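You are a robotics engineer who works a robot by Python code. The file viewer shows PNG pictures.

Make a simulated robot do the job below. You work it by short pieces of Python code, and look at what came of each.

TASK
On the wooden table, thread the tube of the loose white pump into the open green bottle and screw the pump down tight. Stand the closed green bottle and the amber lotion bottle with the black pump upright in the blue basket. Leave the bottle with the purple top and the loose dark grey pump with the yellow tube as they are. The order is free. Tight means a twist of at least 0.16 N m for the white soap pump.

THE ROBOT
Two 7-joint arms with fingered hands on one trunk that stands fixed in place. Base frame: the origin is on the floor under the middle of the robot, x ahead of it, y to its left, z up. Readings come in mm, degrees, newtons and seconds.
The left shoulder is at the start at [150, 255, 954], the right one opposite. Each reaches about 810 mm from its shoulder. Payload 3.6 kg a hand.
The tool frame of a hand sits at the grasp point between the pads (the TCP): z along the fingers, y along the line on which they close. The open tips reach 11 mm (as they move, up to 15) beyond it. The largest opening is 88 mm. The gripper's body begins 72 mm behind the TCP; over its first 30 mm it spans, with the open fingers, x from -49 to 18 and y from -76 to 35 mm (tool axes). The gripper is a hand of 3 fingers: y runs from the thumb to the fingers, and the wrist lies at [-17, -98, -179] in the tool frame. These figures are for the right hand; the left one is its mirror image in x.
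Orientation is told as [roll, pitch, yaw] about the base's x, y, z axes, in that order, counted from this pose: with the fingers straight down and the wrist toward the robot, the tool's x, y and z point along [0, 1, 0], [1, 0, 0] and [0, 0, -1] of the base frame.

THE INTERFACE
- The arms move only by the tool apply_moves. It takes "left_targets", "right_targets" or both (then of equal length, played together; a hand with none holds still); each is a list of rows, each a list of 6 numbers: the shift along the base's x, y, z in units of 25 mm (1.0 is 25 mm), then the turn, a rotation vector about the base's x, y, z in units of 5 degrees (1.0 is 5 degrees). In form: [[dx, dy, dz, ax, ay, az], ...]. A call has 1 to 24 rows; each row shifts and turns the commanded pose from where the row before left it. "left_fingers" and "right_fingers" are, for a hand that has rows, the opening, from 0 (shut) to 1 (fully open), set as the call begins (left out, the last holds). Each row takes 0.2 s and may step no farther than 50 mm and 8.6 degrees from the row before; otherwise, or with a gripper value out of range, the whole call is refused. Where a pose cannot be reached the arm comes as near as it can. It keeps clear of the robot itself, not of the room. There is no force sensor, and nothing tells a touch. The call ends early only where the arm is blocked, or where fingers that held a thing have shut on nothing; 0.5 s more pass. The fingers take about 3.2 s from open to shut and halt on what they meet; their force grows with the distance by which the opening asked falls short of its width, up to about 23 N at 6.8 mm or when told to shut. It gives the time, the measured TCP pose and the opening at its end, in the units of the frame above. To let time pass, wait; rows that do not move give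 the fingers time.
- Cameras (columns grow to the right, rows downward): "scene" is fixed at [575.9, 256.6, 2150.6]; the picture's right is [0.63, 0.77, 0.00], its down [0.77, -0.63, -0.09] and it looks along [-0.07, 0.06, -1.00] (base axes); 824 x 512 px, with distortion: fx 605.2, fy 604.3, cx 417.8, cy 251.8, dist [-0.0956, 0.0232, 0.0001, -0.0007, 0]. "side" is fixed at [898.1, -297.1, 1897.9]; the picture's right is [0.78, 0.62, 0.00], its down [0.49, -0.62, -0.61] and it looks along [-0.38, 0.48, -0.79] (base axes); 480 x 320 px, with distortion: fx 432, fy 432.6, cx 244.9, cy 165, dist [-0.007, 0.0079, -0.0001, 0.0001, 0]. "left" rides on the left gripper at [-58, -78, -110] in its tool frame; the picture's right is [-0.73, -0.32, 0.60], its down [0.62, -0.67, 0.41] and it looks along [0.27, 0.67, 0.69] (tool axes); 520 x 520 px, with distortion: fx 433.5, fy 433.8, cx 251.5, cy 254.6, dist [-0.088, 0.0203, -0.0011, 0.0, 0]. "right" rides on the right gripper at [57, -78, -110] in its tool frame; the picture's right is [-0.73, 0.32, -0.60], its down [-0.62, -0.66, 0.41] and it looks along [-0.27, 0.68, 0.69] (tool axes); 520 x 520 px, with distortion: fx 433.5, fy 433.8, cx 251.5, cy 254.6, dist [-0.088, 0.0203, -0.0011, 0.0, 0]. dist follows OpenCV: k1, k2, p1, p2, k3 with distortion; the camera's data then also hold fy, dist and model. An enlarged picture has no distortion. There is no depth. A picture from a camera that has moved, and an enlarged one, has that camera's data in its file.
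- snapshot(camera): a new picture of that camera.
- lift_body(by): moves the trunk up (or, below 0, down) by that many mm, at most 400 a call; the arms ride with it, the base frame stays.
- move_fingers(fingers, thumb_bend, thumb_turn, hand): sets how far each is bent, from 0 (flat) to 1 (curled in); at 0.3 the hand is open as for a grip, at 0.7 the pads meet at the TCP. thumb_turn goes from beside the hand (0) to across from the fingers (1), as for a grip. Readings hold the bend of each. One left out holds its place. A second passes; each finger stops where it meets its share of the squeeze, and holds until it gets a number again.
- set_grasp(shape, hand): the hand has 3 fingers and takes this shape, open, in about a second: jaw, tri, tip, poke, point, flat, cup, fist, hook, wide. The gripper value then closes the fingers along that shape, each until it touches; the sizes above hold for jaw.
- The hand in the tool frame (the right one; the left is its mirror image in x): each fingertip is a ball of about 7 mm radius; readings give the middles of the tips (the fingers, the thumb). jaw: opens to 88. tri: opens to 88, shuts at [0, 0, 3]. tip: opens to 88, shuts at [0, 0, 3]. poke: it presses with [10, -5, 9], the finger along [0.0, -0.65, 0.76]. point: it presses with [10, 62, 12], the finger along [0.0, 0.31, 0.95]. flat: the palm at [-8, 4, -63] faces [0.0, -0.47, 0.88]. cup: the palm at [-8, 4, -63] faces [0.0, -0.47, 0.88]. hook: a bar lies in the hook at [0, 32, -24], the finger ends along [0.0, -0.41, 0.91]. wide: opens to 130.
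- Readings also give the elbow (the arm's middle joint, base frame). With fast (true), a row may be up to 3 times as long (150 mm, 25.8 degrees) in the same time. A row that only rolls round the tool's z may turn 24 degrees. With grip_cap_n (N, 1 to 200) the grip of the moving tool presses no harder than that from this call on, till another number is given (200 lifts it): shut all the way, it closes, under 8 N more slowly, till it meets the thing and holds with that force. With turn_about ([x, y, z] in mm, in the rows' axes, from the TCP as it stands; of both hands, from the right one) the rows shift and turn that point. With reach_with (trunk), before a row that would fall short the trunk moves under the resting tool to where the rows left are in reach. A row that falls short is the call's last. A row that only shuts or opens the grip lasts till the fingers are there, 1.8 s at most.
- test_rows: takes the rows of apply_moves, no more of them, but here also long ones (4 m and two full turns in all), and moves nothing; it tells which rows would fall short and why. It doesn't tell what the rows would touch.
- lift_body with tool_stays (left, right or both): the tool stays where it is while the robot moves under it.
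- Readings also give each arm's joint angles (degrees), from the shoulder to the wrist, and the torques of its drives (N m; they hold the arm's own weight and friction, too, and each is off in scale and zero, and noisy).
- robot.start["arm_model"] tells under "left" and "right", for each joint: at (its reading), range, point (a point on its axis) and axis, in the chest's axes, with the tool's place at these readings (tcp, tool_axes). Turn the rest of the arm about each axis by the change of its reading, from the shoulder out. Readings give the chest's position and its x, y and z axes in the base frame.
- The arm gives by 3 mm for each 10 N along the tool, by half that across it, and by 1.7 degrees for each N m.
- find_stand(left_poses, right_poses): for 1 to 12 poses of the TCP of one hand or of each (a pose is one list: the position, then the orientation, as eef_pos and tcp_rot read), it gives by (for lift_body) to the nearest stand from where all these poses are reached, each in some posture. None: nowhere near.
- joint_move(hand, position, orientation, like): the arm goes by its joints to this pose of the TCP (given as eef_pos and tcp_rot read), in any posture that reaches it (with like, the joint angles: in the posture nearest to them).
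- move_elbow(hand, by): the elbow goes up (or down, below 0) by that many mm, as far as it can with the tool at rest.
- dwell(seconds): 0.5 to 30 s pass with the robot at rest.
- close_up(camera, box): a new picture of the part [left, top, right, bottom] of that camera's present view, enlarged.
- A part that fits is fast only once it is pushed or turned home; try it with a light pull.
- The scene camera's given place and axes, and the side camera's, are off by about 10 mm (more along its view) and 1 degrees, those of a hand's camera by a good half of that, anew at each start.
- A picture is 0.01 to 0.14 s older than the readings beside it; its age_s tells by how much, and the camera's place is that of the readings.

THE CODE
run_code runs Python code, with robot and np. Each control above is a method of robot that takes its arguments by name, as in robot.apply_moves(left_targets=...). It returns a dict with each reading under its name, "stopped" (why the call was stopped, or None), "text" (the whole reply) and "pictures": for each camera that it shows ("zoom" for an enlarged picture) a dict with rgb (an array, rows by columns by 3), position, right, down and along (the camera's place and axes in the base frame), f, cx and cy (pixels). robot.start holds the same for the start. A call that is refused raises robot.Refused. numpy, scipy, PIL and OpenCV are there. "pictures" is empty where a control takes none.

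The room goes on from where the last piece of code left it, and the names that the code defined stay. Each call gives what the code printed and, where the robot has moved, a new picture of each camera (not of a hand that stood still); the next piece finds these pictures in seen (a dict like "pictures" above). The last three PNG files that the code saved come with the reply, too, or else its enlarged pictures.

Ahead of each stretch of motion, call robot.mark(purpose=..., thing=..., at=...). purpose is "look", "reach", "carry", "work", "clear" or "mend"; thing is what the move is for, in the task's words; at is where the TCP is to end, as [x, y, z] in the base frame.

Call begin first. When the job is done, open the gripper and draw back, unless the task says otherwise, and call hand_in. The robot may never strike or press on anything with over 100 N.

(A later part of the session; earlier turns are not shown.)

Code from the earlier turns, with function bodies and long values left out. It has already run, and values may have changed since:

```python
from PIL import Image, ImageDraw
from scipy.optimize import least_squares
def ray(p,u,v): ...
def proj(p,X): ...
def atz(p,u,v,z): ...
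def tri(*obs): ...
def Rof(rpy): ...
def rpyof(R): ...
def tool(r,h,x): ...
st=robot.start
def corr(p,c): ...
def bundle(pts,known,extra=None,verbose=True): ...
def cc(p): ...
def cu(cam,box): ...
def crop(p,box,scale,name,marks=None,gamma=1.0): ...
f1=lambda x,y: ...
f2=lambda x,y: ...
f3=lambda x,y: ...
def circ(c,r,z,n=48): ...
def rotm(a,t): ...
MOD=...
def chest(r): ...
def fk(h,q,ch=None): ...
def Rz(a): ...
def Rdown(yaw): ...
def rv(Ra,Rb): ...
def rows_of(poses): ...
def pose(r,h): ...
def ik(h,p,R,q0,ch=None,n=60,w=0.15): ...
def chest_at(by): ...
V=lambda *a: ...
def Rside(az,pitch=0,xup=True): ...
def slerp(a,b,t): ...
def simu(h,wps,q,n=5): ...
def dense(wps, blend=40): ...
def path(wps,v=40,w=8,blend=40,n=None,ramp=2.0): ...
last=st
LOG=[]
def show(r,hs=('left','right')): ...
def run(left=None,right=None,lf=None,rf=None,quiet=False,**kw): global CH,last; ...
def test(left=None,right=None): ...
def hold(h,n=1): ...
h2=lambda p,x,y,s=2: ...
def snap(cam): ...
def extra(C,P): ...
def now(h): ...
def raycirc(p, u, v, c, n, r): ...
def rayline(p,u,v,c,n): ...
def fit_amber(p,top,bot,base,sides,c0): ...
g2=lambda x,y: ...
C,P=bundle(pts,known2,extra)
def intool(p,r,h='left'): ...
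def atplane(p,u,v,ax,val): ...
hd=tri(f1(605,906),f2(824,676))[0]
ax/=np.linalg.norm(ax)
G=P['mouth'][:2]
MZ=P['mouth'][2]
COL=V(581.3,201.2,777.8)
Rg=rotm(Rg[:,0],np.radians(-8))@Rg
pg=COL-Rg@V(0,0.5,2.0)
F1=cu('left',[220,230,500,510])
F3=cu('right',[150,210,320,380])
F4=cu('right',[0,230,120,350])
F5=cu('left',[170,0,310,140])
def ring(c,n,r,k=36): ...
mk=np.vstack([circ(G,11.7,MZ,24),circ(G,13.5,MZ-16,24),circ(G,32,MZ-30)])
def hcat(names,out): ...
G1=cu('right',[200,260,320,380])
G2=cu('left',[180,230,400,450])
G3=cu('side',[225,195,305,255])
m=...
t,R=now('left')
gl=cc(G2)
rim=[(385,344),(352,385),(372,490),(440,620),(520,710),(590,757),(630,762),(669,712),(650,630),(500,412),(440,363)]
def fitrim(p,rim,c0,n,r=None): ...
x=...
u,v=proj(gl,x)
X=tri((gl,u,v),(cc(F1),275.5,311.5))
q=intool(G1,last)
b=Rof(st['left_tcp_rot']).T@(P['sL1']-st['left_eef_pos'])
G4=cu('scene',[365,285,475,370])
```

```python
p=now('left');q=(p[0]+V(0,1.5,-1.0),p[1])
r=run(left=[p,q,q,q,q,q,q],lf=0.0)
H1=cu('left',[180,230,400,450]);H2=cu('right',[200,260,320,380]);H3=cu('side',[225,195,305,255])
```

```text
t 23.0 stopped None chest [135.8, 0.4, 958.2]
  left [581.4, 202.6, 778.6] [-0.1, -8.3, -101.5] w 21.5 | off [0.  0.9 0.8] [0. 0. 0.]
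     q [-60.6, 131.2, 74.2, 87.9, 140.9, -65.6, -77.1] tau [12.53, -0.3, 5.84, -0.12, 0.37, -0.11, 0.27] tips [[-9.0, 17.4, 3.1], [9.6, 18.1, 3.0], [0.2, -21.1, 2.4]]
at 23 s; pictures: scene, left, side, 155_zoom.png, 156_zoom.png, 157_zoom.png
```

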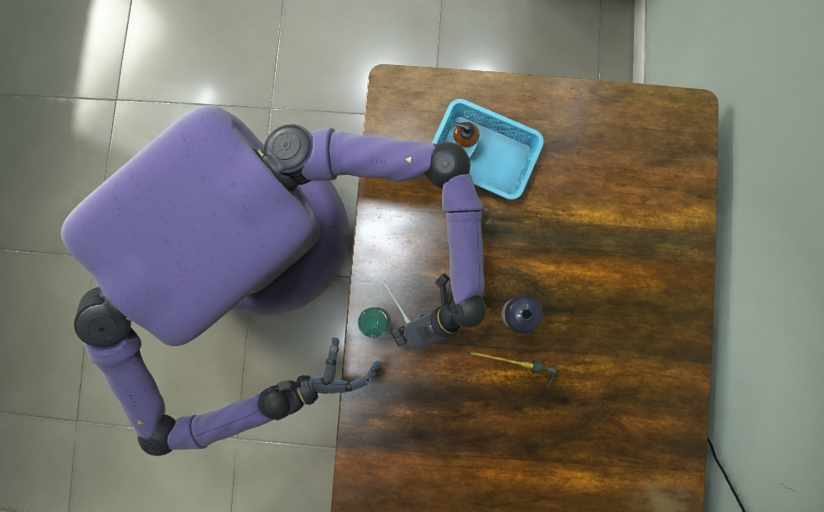

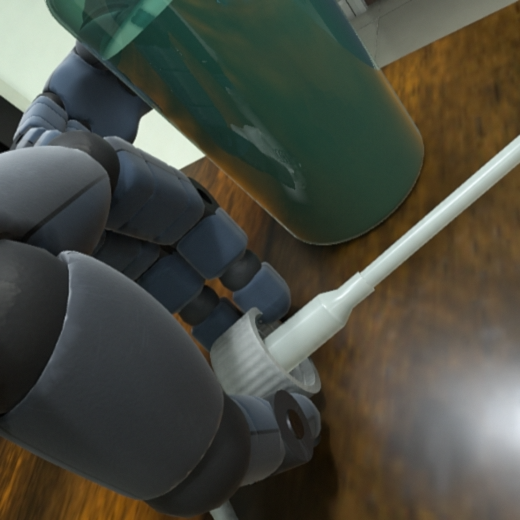

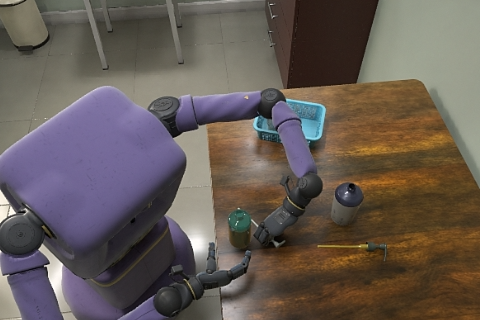

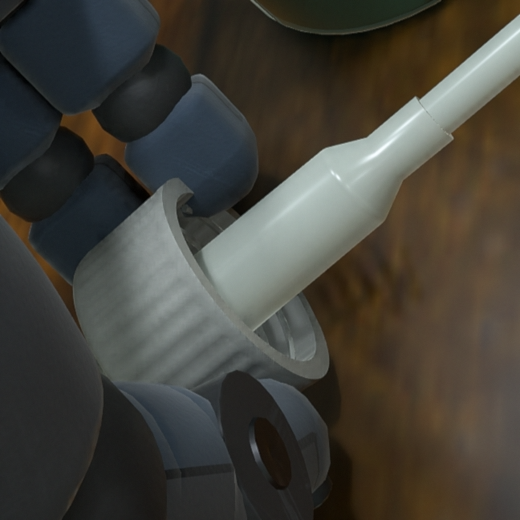

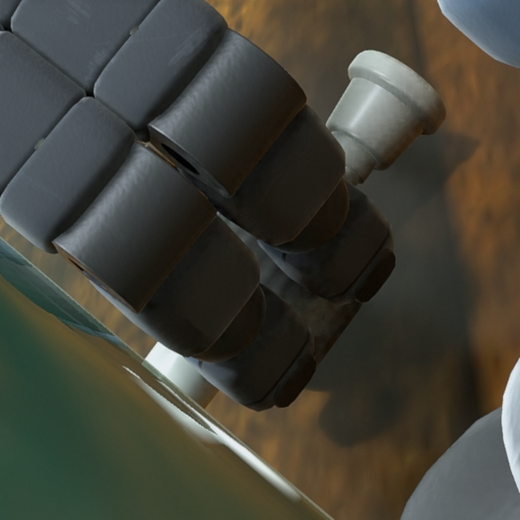

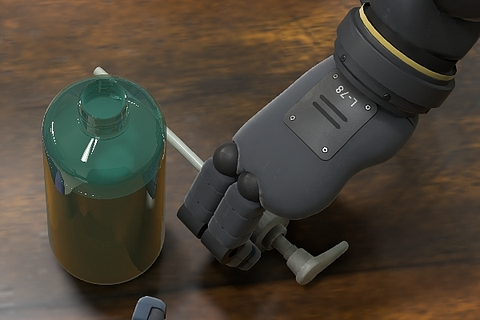

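```python
H4=cu('scene',[360,270,450,355])
crop(H4,(200,0,500,300),3,'a1.png');crop(H3,(60,40,160,120),8,'a2.png')
p=now('left')
for az in (-40,-50,-60,-75):
    W=[p,(p[0]+V(0,15,130),p[1]),(V(540,200,1060),Rside(az)),(V(*G,1060),Rside(az)),(V(*G,980),Rside(az)),(V(*G,900),Rside(az)),(V(*G,900),Rside(az-40))]
    print(az);simu('left',W,last['left_joint angles']);test(left=W)
```

```text
-40
[581.4 217.6 908.6] [  -0.1   -8.3 -101.5] q [-48.2 132.2  77.6  81.4 146.2 -79.6 -70.3] err 0.0 elbow [ 367.2  465.5 1033.6] wrist [ 622.5  334.3 1071.5]
[ 540.  200. 1060.] [  90.    0. -130.] q [ -62.2  103.3  105.3  116.7  164.   -39.1 -148. ] err 8.1 elbow [247.9 550.8 974.6] wrist [ 465.8  390.  1076.9]
[ 515.7  152.2 1060. ] [  90.    0. -130.] q [ -57.   105.7  101.2  125.3  162.7  -28.4 -142. ] err 5.8 elbow [258.4 546.3 984.1] wrist [ 441.4  342.1 1076.8]
[515.7 152.2 980. ] [  90.    0. -130.] q [ -66.   102.3   99.1  130.2  164.   -24.9 -163. ] err 29.1 elbow [245.  552.3 964.7] wrist [ 437.2  342.1 1016.3]
[515.7 152.2 900. ] [  90.    0. -130.] q [ -66.   100.1   97.1  133.3  164.   -21.8 -172. ] err 109.4 elbow [233.6 555.7 962.8] wrist [ 424.4  342.1 1004.8]
[515.7 152.2 900. ] [  90.    0. -170.] q [ -66.   120.4   94.9   98.1  164.   -76.2 -172. ] err 76.6 elbow [333.  508.1 968.9] wrist [ 573.3  352.3 1010.9]
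left hand would fall short: row 4, 5, 6 (row 4: joint 1, 5 at its end (1 is at the shoulder); short by 22.0 mm and 1.0 degrees; another posture of the arm reaches the last pose; with reach_with the robot looks for a place from which the rows are in reach)
left fingertips at the last pose, as now bent (base frame): [[499.0, 146.0, 890.0], [499.0, 146.0, 910.0], [537.0, 154.0, 900.0]]
-50
[581.4 217.6 908.6] [  -0.1   -8.3 -101.5] q [-48.2 132.2  77.6  81.4 146.2 -79.6 -70.3] err 0.0 elbow [ 367.2  465.5 1033.6] wrist [ 622.5  334.3 1071.5]
[ 540.  200. 1060.] [  90.    0. -140.] q [ -66.   108.   112.1  108.4  164.   -52.2 -152.1] err 18.7 elbow [272.  541.9 973. ] wrist [ 492.9  400.5 1095.3]
[ 515.7  152.2 1060. ] [  90.    0. -140.] q [ -66.   109.8  112.1  117.6  164.   -41.8 -147.9] err 18.2 elbow [280.8 538.  973.6] wrist [ 470.8  352.2 1088.4]
[515.7 152.2 980. ] [  90.    0. -140.] q [ -66.   105.9  100.4  122.   164.   -39.2 -167.4] err 35.8 elbow [263.  545.9 966.6] wrist [ 469.9  353.1 1028.5]
[515.7 152.2 900. ] [  90.    0. -140.] q [ -66.   104.3   93.5  123.7  164.   -36.8 -172. ] err 72.4 elbow [255.8 548.7 962.6] wrist [467.9 354.1 993.3]
[515.7 152.2 900. ] [ 90.   0. 180.] q [ -66.   126.8   96.2   89.7  164.   -88.3 -172. ] err 66.0 elbow [360.2 486.1 971.4] wrist [ 604.7  339.  1020. ]
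left hand would fall short: row 2, 3, 4, 5, 6 (row 2: joint 1, 5 at its end (1 is at the shoulder); short by 13.0 mm and 9.0 degrees; another posture of the arm reaches the last pose; with reach_with the robot looks for a place from which the rows are in reach)
left fingertips at the last pose, as now bent (base frame): [[498.0, 149.0, 890.0], [498.0, 149.0, 910.0], [537.0, 150.0, 900.0]]
-60
[581.4 217.6 908.6] [  -0.1   -8.3 -101.5] q [-48.2 132.2  77.6  81.4 146.2 -79.6 -70.3] err 0.0 elbow [ 367.2  465.5 1033.6] wrist [ 622.5  334.3 1071.5]
[ 540.  200. 1060.] [  90.    0. -150.] q [ -66.   113.5  114.1   99.7  164.   -65.  -154.5] err 27.7 elbow [298.6 529.  975.8] wrist [ 523.3  405.5 1110.1]
[ 515.7  152.2 1060. ] [  90.    0. -150.] q [ -66.   114.7  114.3  109.4  164.   -54.5 -152.2] err 27.8 elbow [303.8 526.1 976.3] wrist [ 499.5  356.9 1106.3]
[515.7 152.2 980. ] [  90.    0. -150.] q [ -66.   110.6  101.3  113.4  164.   -52.9 -169.1] err 37.8 elbow [286.7 535.6 968.8] wrist [ 504.7  358.4 1038.4]
[515.7 152.2 900. ] [  90.    0. -150.] q [ -66.   109.    93.1  115.   164.   -50.6 -172. ] err 62.2 elbow [279.5 539.2 964.1] wrist [504.7 359.9 995.2]
[515.7 152.2 900. ] [ 90.   0. 170.] q [ -66.   133.6   97.5   81.6  164.  -100.1 -172. ] err 70.0 elbow [385.9 459.8 973.9] wrist [ 633.2  319.6 1028.3]
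left hand would fall short: row 2, 3, 4, 5, 6 (row 2: joint 1, 5 at its end (1 is at the shoulder); short by 26.0 mm and 17.0 degrees; another posture of the arm reaches the last pose; with reach_with the robot looks for a place from which the rows are in reach)
left fingertips at the last pose, as now bent (base frame): [[498.0, 152.0, 890.0], [498.0, 153.0, 910.0], [537.0, 147.0, 900.0]]
-75
[581.4 217.6 908.6] [  -0.1   -8.3 -101.5] q [-48.2 132.2  77.6  81.4 146.2 -79.6 -70.3] err 0.0 elbow [ 367.2  465.5 1033.6] wrist [ 622.5  334.3 1071.5]
[ 540.  200. 1060.] [  90.    0. -165.] q [ -66.   123.4  117.9   86.3  164.   -83.6 -154.7] err 37.4 elbow [342.4 500.1 980.7] wrist [ 569.2  401.2 1131. ]
[ 515.7  152.2 1060. ] [  90.    0. -165.] q [ -66.   123.6  117.3   96.6  164.   -73.1 -154.1] err 37.5 elbow [343.7 499.1 980.5] wrist [ 545.4  352.8 1127.9]
[515.7 152.2 980. ] [  90.    0. -165.] q [ -66.   119.3  103.   100.3  164.   -72.2 -169.5] err 41.0 elbow [327.2 511.9 972.5] wrist [ 556.1  354.5 1053.9]
[515.7 152.2 900. ] [  90.    0. -165.] q [ -66.   117.3   94.3  102.3  164.   -70.  -172. ] err 61.5 elbow [319.2 517.5 967.6] wrist [ 556.8  356.7 1006.4]
[515.7 152.2 900. ] [ 90.   0. 155.] q [ -66.   143.9   99.5   69.8  164.  -115.  -172. ] err 78.0 elbow [418.9 414.  977.3] wrist [ 668.8  281.1 1038.1]
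left hand would fall short: row 2, 3, 4, 5, 6 (row 2: joint 1, 5 at its end (1 is at the shoulder); short by 43.0 mm and 30.0 degrees; the last pose is in reach with the trunk moved by -50.0 mm; with reach_with the robot looks for a place from which the rows are in reach)
left fingertips at the last pose, as now bent (base frame): [[499.0, 157.0, 890.0], [499.0, 157.0, 910.0], [534.0, 142.0, 900.0]]
at 23 s; pictures: scene, side, a1.png, a2.png
```

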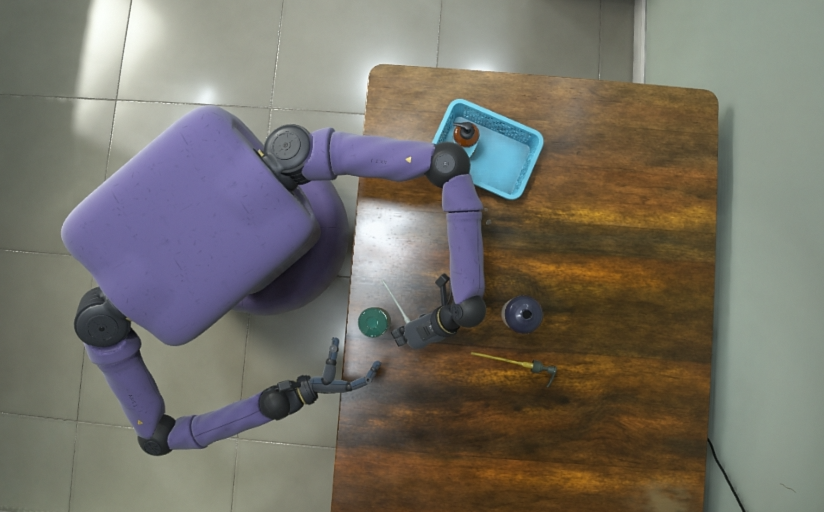

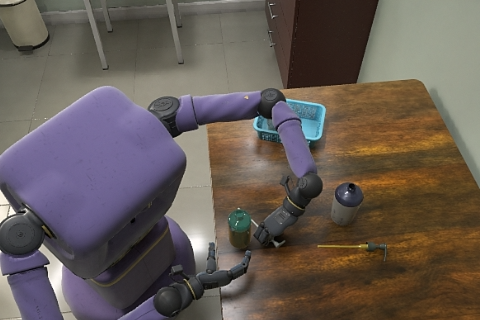

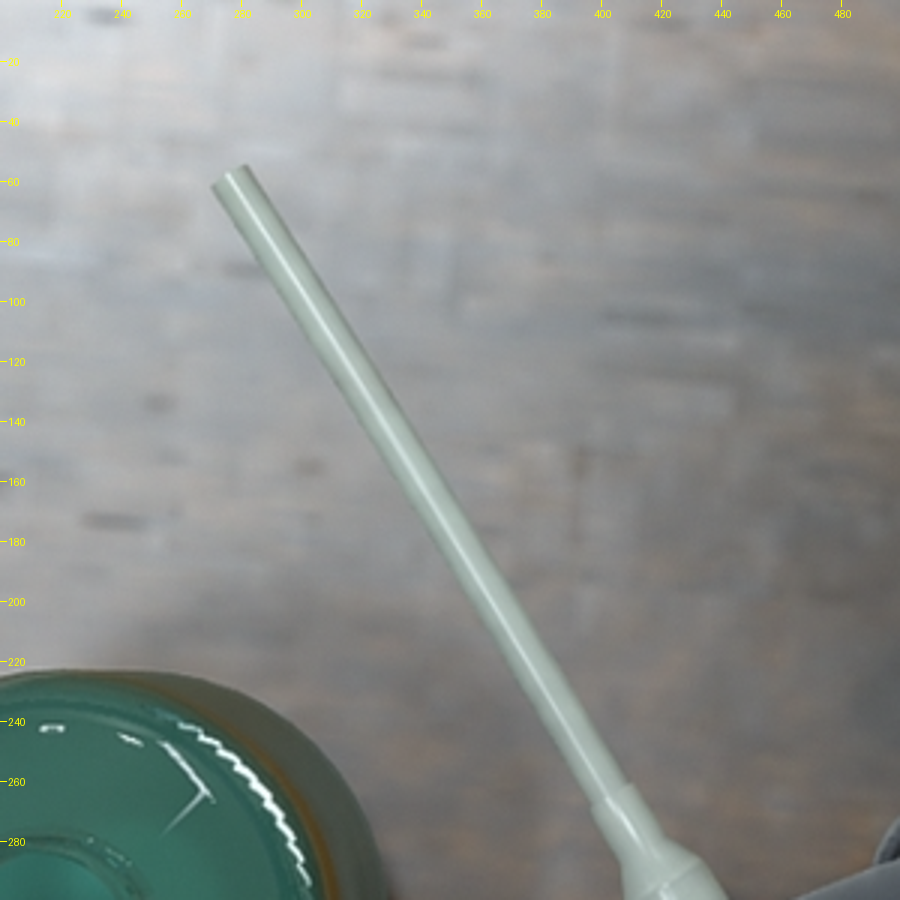

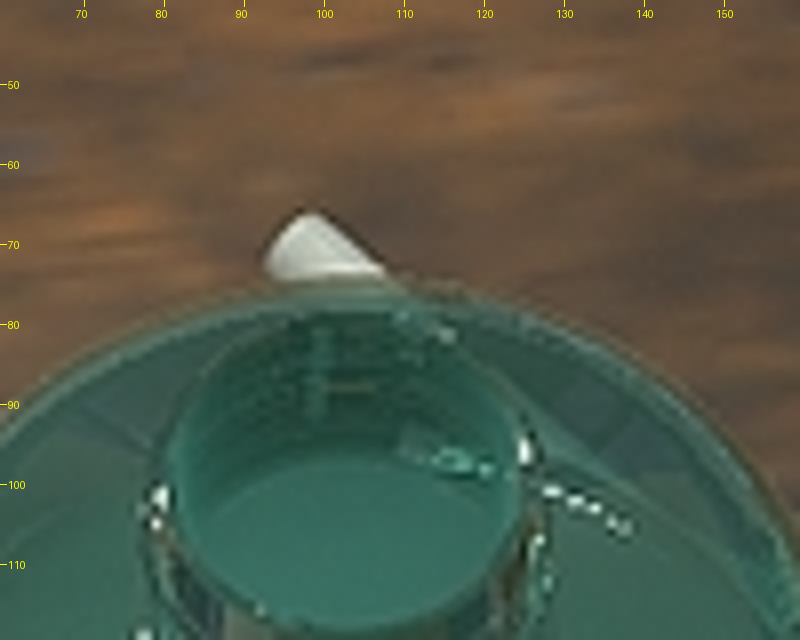

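```python
t,R=now('left');T=lambda X:R.T@(X-t)
tipw=tri((cc(H4),276,57.5),(cc(H3),96.3,69.8));jw=tri((cc(H4),403.5,263.5),(cc(H1),434,118));hw=tri((cc(H3),311,268),(cc(H2),404,78));sw=atz(cc(H3),345,244,765)
print(tipw,jw,hw)
TIP,JNT,HEAD,SP=T(tipw[0]),T(jw[0]),T(hw[0]),T(sw);print(TIP,JNT,HEAD,SP)
AX=(HEAD-JNT)/np.linalg.norm(HEAD-JNT);print(np.round(AX,3).tolist())
def ik_el(h,p,R,q0,ez):
    lo,hi=MOD[h]['rng'].T
    def res(q):
        pp,RR,pt,_=fk(h,q);return np.concatenate([pp-p,3*rv(RR,R),[.05*(pt[3][2]-ez)]])
    s=least_squares(res,np.clip(q0,lo+1,hi-1),bounds=(lo,hi));return s.x,np.abs(s.fun[:6]).max(),fk(h,s.x)[2]
for az in (-30,-40,-50):
    for z in (1065,980,905):
        q,e,pt=ik_el('left',V(*G,z),Rside(az),[-30,110,70,120,0,35,10],1050);print(az,z,q,round(e,1),pt[3],pt[5])
p1=(t+V(0,15,150),R)
qa,e,pt=ik_el('left',*p1,last['left_joint angles'],1030)
qb,e,pt=ik_el('left',V(*G,1068),Rside(-42),[-30,110,70,120,0,35,10],1060)
JP=[]
for s in np.linspace(0,1,17):
    q=qa+(qb-qa)*s;pp,RR,pt,_=fk('left',q);JP.append((pp,RR));print(round(s,2),pp,rpyof(RR),'tip',pp+RR@TIP,'elbow',pt[3])
test(left=[now('left')]+JP+[(V(*G,z),Rside(-42)) for z in (1020,980,940,900)])
```

```text
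(array([451. , 222.7, 776.7]), array([0.1, 0.1])) (array([541.5, 209.1, 774.6]), array([0.4, 0.4])) (array([620.2, 196.8, 777.8]), array([0.9, 0.9]))
[-131.7    6.     3. ] [-40.3   1.    4.3] [39.2 -2.2  0.4] [ 35.4 -33.1   8.8]
[0.998, -0.04, -0.048]
-30 1065 [ -6.6 108.1  48.5 132.    9.6  13.4  16.6] 0.0 [ 220.7  543.3 1050. ] [ 409.7  326.4 1081.7]
-30 980 [ -5.2 109.9  28.2 137.6  58.3  16.8 -46. ] 0.0 [ 224.5  542.4 1050. ] [409.6 326.3 996.7]
-30 905 [-15.6 114.5  20.  137.9  74.   27.5 -75.2] 0.0 [ 253.3  533.4 1050. ] [409.6 326.3 921.7]
-40 1065 [-12.  109.5  50.7 124.9  15.9  28.4   8.5] 0.0 [ 232.8  540.1 1050. ] [ 441.5  342.1 1081.7]
-40 980 [-10.5 111.1  31.5 130.   35.6  29.8 -24.8] 0.0 [ 236.2  539.1 1050. ] [441.5 342.1 996.7]
-40 905 [-18.7 115.7  22.7 130.4  49.1  35.5 -51. ] 0.0 [ 262.4  529.9 1050. ] [441.5 342.1 921.7]
-50 1065 [-19.9 112.   55.9 117.2  16.8  42.6   6.2] 0.0 [ 252.5  533.7 1050. ] [ 475.6  352.1 1081.7]
-50 980 [-18.1 113.5  37.4 122.1  27.4  43.3 -17.8] 0.0 [ 255.7  532.6 1050. ] [475.6 352.1 996.7]
-50 905 [-24.  118.2  27.3 122.4  36.3  46.7 -38.9] 0.0 [ 279.7  522.3 1050. ] [475.6 352.1 921.7]
0.0 [581.4 217.6 928.6] [  -0.1   -8.3 -101.5] tip [451.  237.7 926.7] elbow [ 370.7  463.2 1030. ]
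0.06 [605.2 227.4 922.8] [  5.4  -3.1 -93.8] tip [474.2 229.2 907.8] elbow [ 362.8  468.7 1036.7]
0.12 [629.4 239.1 922.7] [ 12.3   0.1 -86.5] tip [501.9 225.4 891.7] elbow [ 354.6  474.1 1042.8]
0.19 [652.5 251.3 928.8] [ 20.2   1.3 -80.1] tip [532.5 225.4 880.4] elbow [ 346.2  479.3 1048.3]
0.25 [673.3 262.3 940.8] [ 28.4   0.7 -74.9] tip [564.2 227.5 875.4] elbow [ 337.5  484.5 1053.2]
0.31 [690.6 271.  958. ] [ 36.7  -1.4 -71.4] tip [594.7 230.3 877. ] elbow [ 328.7  489.6 1057.4]
0.38 [703.2 276.  979.3] [ 44.8  -4.5 -69.9] tip [622.1 232.  885. ] elbow [ 319.7  494.5 1060.9]
0.44 [ 710.3  276.6 1003.1] [ 52.7  -8.  -70.6] tip [644.3 231.3 898.3] elbow [ 310.7  499.4 1063.8]
0.5 [ 711.3  272.4 1027.6] [ 60.4 -11.2 -73.3] tip [659.8 227.1 914.9] elbow [ 301.6  504.1 1065.9]
0.56 [ 705.8  263.5 1051. ] [ 67.9 -13.8 -77.8] tip [667.4 219.2 932.8] elbow [ 292.5  508.6 1067.5]
0.62 [ 693.6  250.3 1071.5] [ 74.9 -15.3 -84. ] tip [666.5 207.7 949.6] elbow [ 283.4  513.1 1068.3]
0.69 [ 675.2  233.9 1087.5] [ 81.2 -15.5 -91.4] tip [657.  193.7 963.1] elbow [ 274.5  517.4 1068.5]
0.75 [ 651.   215.4 1097.6] [ 86.3 -14.3 -99.4] tip [639.4 178.5 971.4] elbow [ 265.7  521.5 1068. ]
0.81 [ 621.8  196.4 1100.9] [  89.9  -11.8 -107.6] tip [614.7 164.2 973.2] elbow [ 257.1  525.5 1066.9]
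0.88 [ 588.7  178.4 1097. ] [  91.8   -8.4 -115.9] tip [584.3 152.6 967.7] elbow [ 248.8  529.3 1065.2]
0.94 [ 552.9  163.2 1085.9] [  91.9   -4.3 -124. ] tip [550.  145.9 955.1] elbow [ 240.7  533.  1062.9]
1.0 [ 515.7  152.2 1068. ] [  90.    0. -132.] tip [513.9 145.7 936.3] elbow [ 232.9  536.5 1060. ]
every row is in reach
left fingertips at the last pose, as now bent (base frame): [[506.0, 137.0, 890.0], [506.0, 137.0, 910.0], [532.0, 167.0, 900.0]]
at 23 s; pictures: scene, side
```

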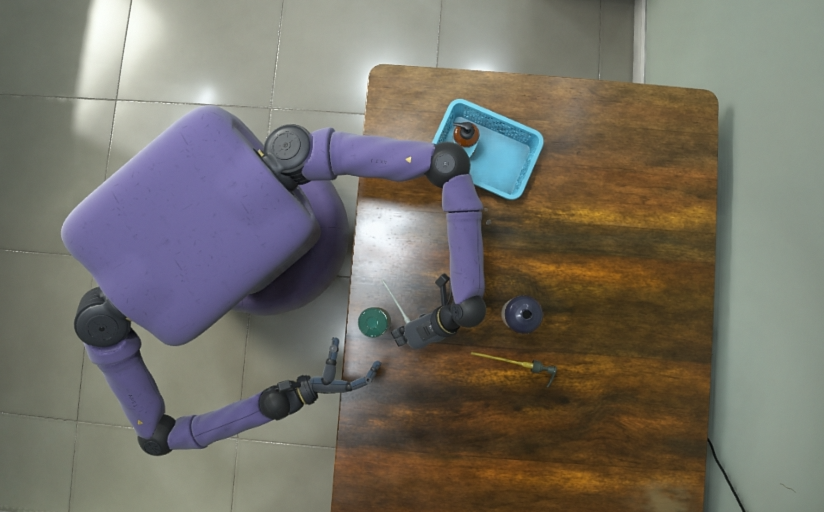

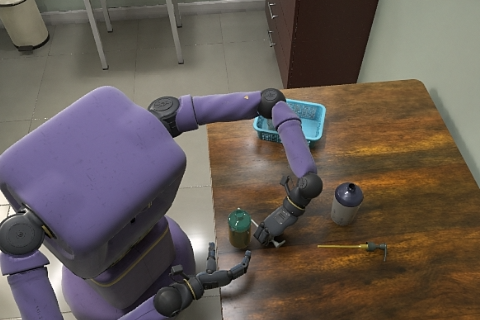

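```python
def align(R,axis_tool,target=V(0,0,1)):
    a=R@axis_tool;a/=np.linalg.norm(a);c=np.cross(a,target);s=np.linalg.norm(c)
    return rotm(c/s,np.arctan2(s,a@target))@R if s>1e-9 else R
AX=V(1,-0.04,-0.02);AX/=np.linalg.norm(AX)
Rin=align(Rside(-40),AX)
pin=V(*G,MZ+22)-Rin@TIP
p=now('left')
WL=[p,(p[0]+V(6,14,110),p[1]),(V(600,195,1062),Rside(-8,8)),(pin+V(0,0,12),Rin),(pin,Rin)]
PL=path(WL,v=42,w=8.4,blend=[50,60,12],n=24);print(max(np.linalg.norm(r[3:])*5 for r in rows_of(PL)),max(np.linalg.norm(r[:3])*25 for r in rows_of(PL)))
q=last['left_joint angles']
for a in PL:
    q,e,pt=ik('left',*a,q,n=15,w=.05);print(a[0],'tip',a[0]+a[1]@TIP,q,pt[3])
test(left=PL[::2]+[(pin-V(0,0,z),Rin) for z in (40,80,120,158)])
gr=V(*G,825)+RR[:,2]*6
PR=[now('right')]*6+path([now('right'),(gr,RR)],v=14)
test(left=PL,right=PR+[PR[-1]]*(len(PL)-len(PR)))
```

```text
5.731092464867839 28.65546232433904
[581.4 202.6 778.6] tip [451.  222.7 776.7] [-59.9 131.9  72.5  86.8 142.4 -65.4 -78.4] [377.6 467.5 985.1]
[581.8 203.5 785.7] tip [451.4 223.6 783.8] [-58.4 132.   71.4  86.6 143.4 -65.8 -78.5] [377.  467.2 990.6]
[582.9 206.2 807. ] tip [452.6 226.3 805.1] [-55.9 131.9  71.4  86.1 144.5 -67.9 -77.5] [ 375.   467.3 1000.6]
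[584.5 209.8 835.4] tip [454.1 229.9 833.5] [-53.1 132.   72.2  84.9 145.6 -71.  -76. ] [ 372.8  466.9 1011.9]
[586.1 212.7 863.8] tip [455.8 232.4 858.6] [-50.3 131.7  73.3  84.4 145.8 -72.9 -74.6] [ 368.4  468.1 1022.6]
[587.8 213.5 891.1] tip [458.2 231.9 874.3] [-47.2 129.9  74.7  86.8 144.2 -71.3 -73.9] [ 358.1  474.8 1032.4]
[589.1 212.9 910.4] tip [461.6 229.7 880.7] [-44.8 127.9  75.7  90.1 142.  -68.3 -73.7] [ 347.3  482.4 1038.3]
[590.1 211.8 925.5] tip [466.1 227.  883.2] [-42.7 125.9  76.4  93.6 139.7 -64.7 -73.6] [ 336.8  489.6 1042. ]
[591.  210.4 938.3] tip [471.6 223.9 883.8] [-40.9 124.   76.8  97.1 137.2 -60.9 -73.7] [ 326.7  496.4 1044.2]
[591.9 208.9 950.3] tip [478.3 220.6 884.2] [-39.1 122.1  77.  100.6 134.5 -56.9 -73.7] [ 317.   502.7 1045.5]
[592.8 207.4 962.3] tip [486.2 217.3 885.2] [-37.3 120.4  76.9 103.9 131.6 -52.8 -73.6] [ 307.6  508.3 1046.4]
[593.6 205.9 974.3] tip [495.1 214.  886.9] [-35.6 118.8  76.7 107.  128.6 -48.7 -73.4] [ 298.8  513.4 1047. ]
[594.5 204.4 986.3] tip [505.1 210.7 889.6] [-33.8 117.3  76.2 110.  125.2 -44.5 -73. ] [ 290.5  517.8 1047.2]
[595.4 202.9 998.3] tip [515.9 207.4 893.2] [-32.1 116.   75.4 112.8 121.5 -40.3 -72.4] [ 282.9  521.7 1047.3]
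[ 596.   201.3 1010.3] tip [527.3 204.2 897.8] [-30.3 114.8  74.4 115.4 117.3 -35.9 -71.4] [ 275.9  525.1 1047.2]
[ 595.7  199.3 1022.3] tip [538.5 200.7 903.4] [-28.7 113.6  73.3 117.9 113.1 -31.5 -70.6] [ 269.4  528.2 1046.6]
[ 593.9  196.5 1034. ] tip [548.7 196.8 910.1] [-27.5 112.5  72.4 120.2 109.3 -27.1 -70.5] [ 263.5  531.2 1044.9]
[ 589.8  192.7 1045.3] tip [556.8 192.2 917.6] [-27.  111.2  71.9 122.3 107.1 -22.9 -72.2] [ 258.3  534.3 1041.6]
[ 582.6  187.6 1055.2] tip [560.9 186.5 925.1] [-28.  109.8  73.  123.9 109.4 -19.4 -78.6] [ 254.3  537.7 1035.4]
[ 571.4  181.  1062.2] tip [558.4 179.6 930.9] [-32.1 108.2  77.5 124.8 119.2 -18.  -91.9] [ 252.6  541.2 1024.9]
[ 557.4  173.7 1065.1] tip [549.2 172.6 933.5] [ -39.1  106.9   85.2  125.   132.5  -19.9 -107.6] [ 253.6  543.7 1012.1]
[ 542.8  166.4 1066.2] tip [537.4 165.7 934.4] [ -45.7  106.3   92.1  124.8  143.8  -23.4 -120.4] [ 255.5  544.9 1002.1]
[ 528.1  159.1 1067.3] tip [525.6 158.4 935.4] [ -50.6  106.3   97.3  124.4  152.7  -27.3 -130.4] [258.1 545.  995.2]
[ 517.2  153.7 1063.1] tip [516.8 152.9 931.2] [ -54.1  106.2  100.   124.4  158.4  -30.  -137.6] [259.6 545.2 989.7]
[ 515.8  153.  1056.2] tip [515.7 152.2 924.3] [ -55.2  105.8   99.8  125.   159.6  -29.9 -139.8] [258.4 546.  987.1]
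left hand would fall short: row 15, 16 (row 15: joint 1, 5 at its end (1 is at the shoulder); short by 40.0 mm and 1.0 degrees; another posture of the arm reaches the last pose; with reach_with the robot looks for a place from which the rows are in reach)
left fingertips at the last pose, as now bent (base frame): [[507.0, 138.0, 887.0], [507.0, 137.0, 907.0], [531.0, 168.0, 899.0]]
Traceback (most recent call last):
  File "code34", line 17, in <module>
    test(left=PL,right=PR+[PR[-1]]*(len(PL)-len(PR)))
    ~~~~^^^^^^^^^^^^^^^^^^^^^^^^^^^^^^^^^^^^^^^^^^^^^
  File "code13", line 48, in test
    print(robot.test_rows(**a)['text'])
          ~~~~~~~~~~~~~~~^^^^^
Refused: the rows must be a list of 1 to 24 entries
at 23 s; pictures: scene, side
```

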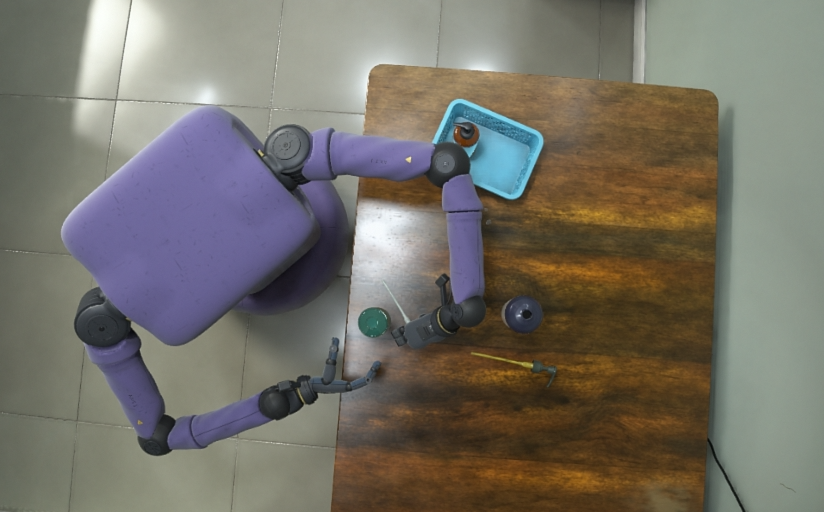

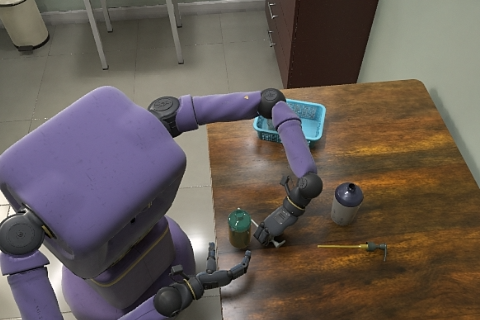

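```python
qb,e,pt=ik_el('left',pin,Rin,[-30,110,70,120,0,35,10],1065)
JP=[fk('left',qa+(qb-qa)*s)[:2] for s in np.linspace(0,1,9)]
for k in (1.0,0.75,0.5):
    mid=[]
    for i in range(2,8):
        s=i/8;lin=p1[0]+(pin-p1[0])*s
        pos=JP[i][0].copy();pos[:2]=lin[:2]+(pos[:2]-lin[:2])*k
        if i>=5: pos[2]=lin[2]+(pos[2]-lin[2])*(.5+.5*k)
        mid.append((pos,JP[i][1]))
    WL=[p,(p[0]+V(6,12,75),p[1])]+mid+[(pin,Rin)]
    PL=path(WL,v=42,w=8.4,blend=50,n=24,ramp=1.5);print(k,max(np.linalg.norm(r[3:])*5 for r in rows_of(PL)),max(np.linalg.norm(r[:3])*25 for r in rows_of(PL)))
    q=last['left_joint angles']
    for i,a in enumerate(PL):
        q,e,pt=ik('left',*a,q,n=15,w=.05)
        if i>=15: print(a[0],'tip',a[0]+a[1]@TIP,q,pt[3])
    test(left=PL[:9:2]+PL[9:]+[(pin-V(0,0,z),Rin) for z in (40,80,120,158)])
```

```text
1.0 6.751865514808067 33.72930004027833
[ 695.6  259.7 1050.5] tip [659.7 222.4 929.2] [-24.4 120.   60.5 106.7  73.1 -17.6 -27.9] [ 285.3  511.2 1070.4]
[ 684.4  248.2 1065.1] tip [657.6 212.9 940.8] [-24.3 118.2  61.2 109.1  69.4 -12.9 -28. ] [ 279.3  516.5 1065.2]
[ 669.   234.4 1076.4] tip [649.6 201.6 950.1] [-22.4 116.9  59.5 111.4  70.4  -7.2 -31.9] [ 271.8  520.4 1064.3]
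[ 650.1  219.6 1083.8] tip [636.6 189.8 956. ] [-11.5 118.9  45.9 113.7  77.1   3.5 -38.1] [ 256.1  516.5 1087.2]
[ 628.2  204.7 1086.7] tip [619.1 178.5 957.8] [ -3.  121.7  34.9 115.9  71.7  13.6 -33. ] [ 242.   510.3 1108. ]
[ 604.   190.3 1085.4] tip [597.9 168.5 955.4] [  0.8 122.2  30.5 118.1  64.2  20.  -28.1] [ 232.9  509.6 1114. ]
[ 578.3  177.6 1079.7] tip [574.3 161.3 948.9] [  4.1 122.5  26.8 120.3  57.4  25.7 -24.1] [ 224.6  509.6 1118. ]
[ 551.8  166.5 1070.8] tip [549.3 156.6 939.2] [  6.8 122.7  23.7 122.3  51.1  30.9 -20.9] [ 217.1  509.7 1121.1]
[ 524.8  156.3 1059.9] tip [524.  153.3 928. ] [  9.1 123.   21.4 124.3  45.3  35.6 -18.4] [ 211.   509.5 1123.6]
[ 515.8  153.  1056.2] tip [515.7 152.2 924.3] [  9.4 122.7  21.2 125.   43.1  36.9 -17.3] [ 209.8  510.3 1122.9]
every row is in reach
left fingertips at the last pose, as now bent (base frame): [[507.0, 138.0, 887.0], [507.0, 137.0, 907.0], [531.0, 168.0, 899.0]]
0.75 6.7174921390981766 33.57104651888241
[ 657.2  239.4 1046.4] tip [621.6 202.2 924.9] [-21.8 117.1  61.  116.7  59.4 -22.7 -12.7] [ 270.8  519.8 1066.8]
[ 647.8  229.8 1058.9] tip [621.2 194.6 934.6] [-22.7 115.1  62.4 118.6  53.8 -18.2 -11.7] [ 266.1  525.2 1058.6]
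[ 635.4  218.7 1069.2] tip [616.2 185.9 942.9] [-22.9 113.4  62.8 120.1  51.  -12.9 -12.8] [ 260.9  529.6 1052.7]
[ 620.4  206.9 1076.3] tip [607.  177.  948.5] [-20.6 112.4  60.2 121.3  51.6  -6.4 -16.3] [ 254.2  532.4 1052. ]
[ 603.2  194.9 1079.6] tip [594.1 168.8 950.7] [-13.4 112.9  51.6 122.3  54.2   2.  -20.5] [ 244.   532.2 1062.1]
[ 584.2  183.4 1079. ] tip [578.1 161.8 949. ] [ -4.8 114.8  40.9 123.1  52.9  11.2 -20.3] [ 232.7  528.8 1078.7]
[ 564.2  173.3 1074.5] tip [560.  157.2 943.7] [  0.5 116.4  34.  123.8  47.7  19.1 -17. ] [ 224.4  525.8 1089.7]
[ 543.6  164.2 1067.6] tip [541.1 154.4 936.1] [  3.7 117.6  29.8 124.4  42.5  26.  -14.1] [ 218.8  523.5 1097.1]
[ 522.8  155.7 1059.2] tip [521.9 152.7 927.3] [  5.7 118.6  27.2 124.8  37.7  32.1 -11.9] [ 215.4  521.2 1102.8]
[ 515.8  153.  1056.2] tip [515.7 152.2 924.3] [  6.  118.8  26.8 125.   36.   33.9 -11.1] [ 215.   520.7 1103.8]
every row is in reach
left fingertips at the last pose, as now bent (base frame): [[507.0, 138.0, 887.0], [507.0, 137.0, 907.0], [531.0, 168.0, 899.0]]
0.5 6.698795161214759 33.49022600545197
[ 619.   219.3 1041.9] tip [583.6 182.1 920.3] [-19.  115.2  61.2 125.8  51.7 -28.4  -2.5] [ 259.4  525.1 1065.7]
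[ 611.5  211.8 1052.4] tip [585.1 176.7 928.1] [-20.3 113.   62.5 127.4  45.3 -23.9  -1.4] [ 255.1  530.7 1055.8]
[ 602.1  203.3 1061.9] tip [583.  170.6 935.5] [-21.1 111.1  63.1 128.3  41.4 -18.2  -2. ] [ 250.4  535.2 1047.9]
[ 591.   194.3 1068.8] tip [577.7 164.6 941. ] [-20.6 109.8  62.2 128.6  40.  -11.5  -4.5] [ 245.3  538.5 1043.1]
[ 578.5  185.3 1072.5] tip [569.4 159.2 943.6] [-16.9 109.3  57.6 128.4  41.5  -3.6  -8.8] [ 238.8  540.  1044.9]
[ 564.8  176.7 1072.7] tip [558.5 155.1 942.7] [ -8.7 110.4  47.6 128.   43.    5.7 -11.9] [ 229.9  538.4 1057.1]
[ 550.3  169.  1069.5] tip [545.9 153.1 938.6] [ -2.  112.4  38.9 127.2  40.   14.7 -10.6] [ 222.5  534.9 1071. ]
[ 535.6  161.9 1064.5] tip [532.9 152.3 932.9] [  1.3 114.2  34.2 126.3  35.7  22.7  -8.4] [ 219.   531.5 1080.7]
[ 520.8  155.2 1058.4] tip [519.9 152.1 926.5] [  2.7 115.7  31.8 125.3  31.8  29.9  -6.8] [ 218.5  528.  1088.4]
[ 515.8  153.  1056.2] tip [515.7 152.2 924.3] [  2.8 116.1  31.5 125.   30.5  32.1  -6.2] [ 219.   526.9 1090.3]
every row is in reach
left fingertips at the last pose, as now bent (base frame): [[507.0, 138.0, 887.0], [507.0, 137.0, 907.0], [531.0, 168.0, 899.0]]
at 23 s; pictures: scene, side
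```

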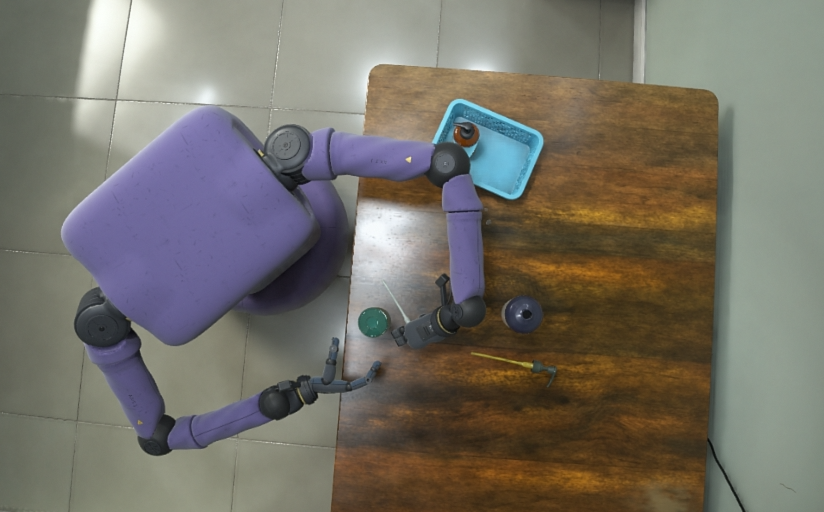

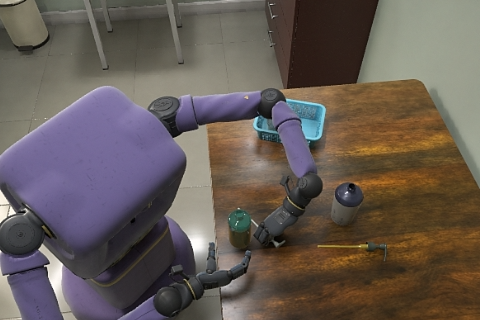

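```python
k=.7;mid=[]
for i in range(2,8):
    s=i/8;lin=p1[0]+(pin-p1[0])*s
    pos=JP[i][0].copy();pos[:2]=lin[:2]+(pos[:2]-lin[:2])*k
    if i>=5: pos[2]=lin[2]+(pos[2]-lin[2])*(.5+.5*k)
    mid.append((pos,JP[i][1]))
WL=[p,(p[0]+V(6,12,75),p[1])]+mid+[(pin,Rin)]
PL=path(WL,v=42,w=8.4,blend=50,n=24,ramp=1.5)
gr=V(*G,825)+RR[:,2]*5
PR=[now('right')]*9+path([now('right'),(gr,RR)],v=11)
print(len(PR),min(np.linalg.norm((a[0]+a[1]@TIP*s)[:2]-G) for a in PL[:14] for s in np.linspace(0,1,10)))
robot.mark(purpose='carry',thing='loose white pump',at=[float(x) for x in pin])
r=run(left=PL,right=PR);print(r['left_elbow'],r['right_elbow'])
```

```text
31 59.85556241861241
t 27.0 stopped None chest [134.4, 1.7, 959.8]
  left [657.4, 243.0, 1032.6] [64.7, -9.5, -75.8] w 22.3 | off [141.6  90.  -23.6] [-6.1 27.1 51.7]
     q [-24.4, 117.8, 65.6, 116.8, 65.4, -30.7, -15.1] tau [8.55, 4.39, 6.11, -1.89, -0.38, 0.31, 0.25] tips [[-10.5, 19.0, 3.4], [9.7, 18.7, 3.9], [0.1, -20.7, 3.0]]
  right [537.4, 89.1, 832.2] [85.1, -1.1, -7.0] w 87.8 | off [ 12.4 -40.7   5.2] [-2.4  3.5 84.9]
     q [30.3, -5.0, -34.2, 122.2, -164.3, 47.5, -103.3] tau [7.32, -3.88, 0.34, 4.49, 0.14, -0.8, 0.03] tips [[10.2, 51.1, 3.4], [-10.3, 51.6, 3.5], [0.0, -53.0, 1.3]]
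t 27.6 stopped None chest [134.3, 1.8, 959.8]
  left [657.3, 242.9, 1032.9] [64.7, -9.5, -75.8] w 22.3 | off [141.5  89.9 -23.3] [-6.1 27.1 51.7]
     q [-24.4, 117.8, 65.6, 116.8, 65.4, -30.7, -15.1] tau [8.01, 4.15, 5.81, -1.78, -0.48, 0.35, 0.31] tips [[-10.5, 19.0, 3.4], [9.7, 18.7, 3.9], [0.1, -20.7, 3.0]]
  right [537.9, 89.0, 832.0] [85.5, -1.2, -7.5] w 87.8 | off [ 18.5 -59.8   7. ] [ -3.3   4.7 124.4]
     q [28.5, -7.3, -32.8, 122.1, -163.9, 47.4, -106.8] tau [6.37, -4.52, -0.05, 4.37, 0.17, -0.85, 0.03] tips [[10.2, 51.1, 3.4], [-10.3, 51.6, 3.5], [0.0, -53.0, 1.3]]
[276.2, 520.3, 1067.7] [217.9, -201.5, 651.9]
at 28 s; pictures: scene, right, left, side
```

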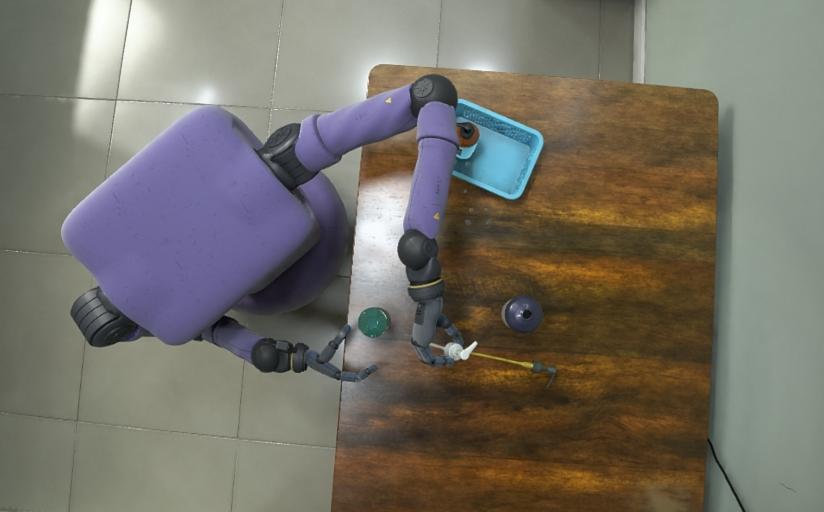

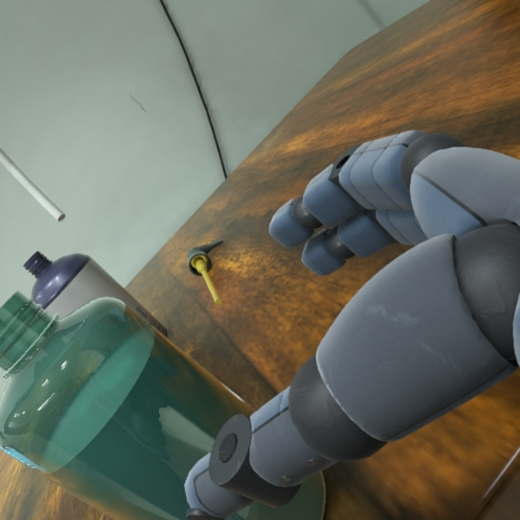

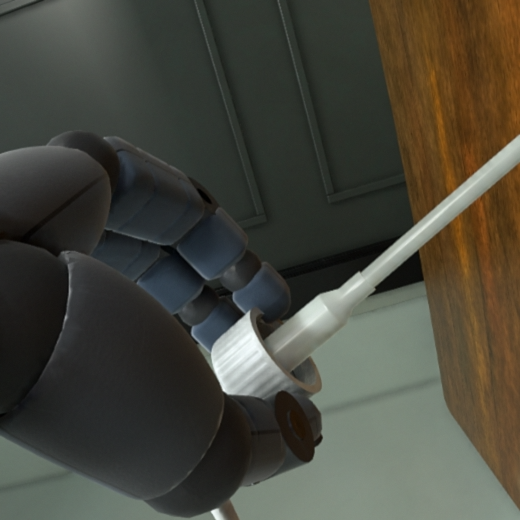

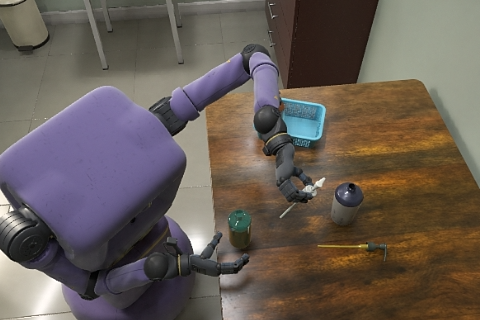

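```python
print(LOG[-2]['text'][:420]);print('....');print(LOG[-2]['text'][-500:]);print('----');print(LOG[-1]['text'][:300])
I1=cu('scene',[300,270,420,390]);I2=cu('side',[180,195,270,295]);I3=cu('right',[0,270,110,380])
mk=np.vstack([circ(G,11.7,MZ,24),circ(G,13.5,MZ-16,24),circ(G,32,MZ-30),circ(G,32,764)])
crop(I1,(200,60,680,500),2,'a1.png',proj(cc(I1),mk),.8);crop(I2,(60,0,420,320),2.6,'a2.png',proj(cc(I2),mk),.8);crop(I3,(0,0,520,520),1.3,'a3.png',proj(cc(I3),mk),.8)
print('thumb to bottle',np.linalg.norm(tool(last,'right',last['right_fingertips'][2])[:2]-G)-39)
```

```text
time_s: 27.0
left_eef_pos: [657.4, 243.0, 1032.6]
left_tcp_rot: [64.7, -9.5, -75.8]
left_width: 22.3
left_shape: jaw
left_bend: [0.6, 0.6, 1.0]
left_fingertips: [[-10.5, 19.0, 3.4], [9.7, 18.7, 3.9], [0.1, -20.7, 3.0]]
left_joint angles: [-24.4, 117.8, 65.6, 116.8, 65.4, -30.7, -15.1]
left_joint torques: [8.55, 4.39, 6.11, -1.89, -0.38, 0.31, 0.25]
left_elbow: [274.7, 519.2, 1065.4]
right_eef_pos: [537.4, 89.1, 832.2
....
4.49, 0.14, -0.8, 0.03]
right_elbow: [227.7, -211.3, 654.6]
right hand out of reach, approached as far as the arm can: row 14 (row 14: the arm would meet the robot's body; short by 3.0 mm and 5.0 degrees)
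left joints allow a turn about the tool's z of: [120.0, -120.0]
right joints allow a turn about the tool's z of: [0.0, -140.0]
trunk travel left (down, up): [-102.0, 655.0]
chest position: [134.4, 1.7, 959.8]
chest axes: [[0.9391, -0.0003, -0.3435], [0.0, 1.0, -0.0011], [0.3435, 0.001, 0.9391]]
----
time_s: 27.6
left_eef_pos: [657.3, 242.9, 1032.9]
left_tcp_rot: [64.7, -9.5, -75.8]
left_width: 22.3
left_shape: jaw
left_bend: [0.6, 0.6, 1.0]
left_fingertips: [[-10.5, 19.0, 3.4], [9.7, 18.7, 3.9], [0.1, -20.7, 3.0]]
left_joint angles: [-24.4, 117.8, 65.6, 116.8, 65.4, -30.7, -15.1]
left_joint tor
thumb to bottle 23.68059428217739
at 28 s; pictures: a1.png, a2.png, a3.png
```

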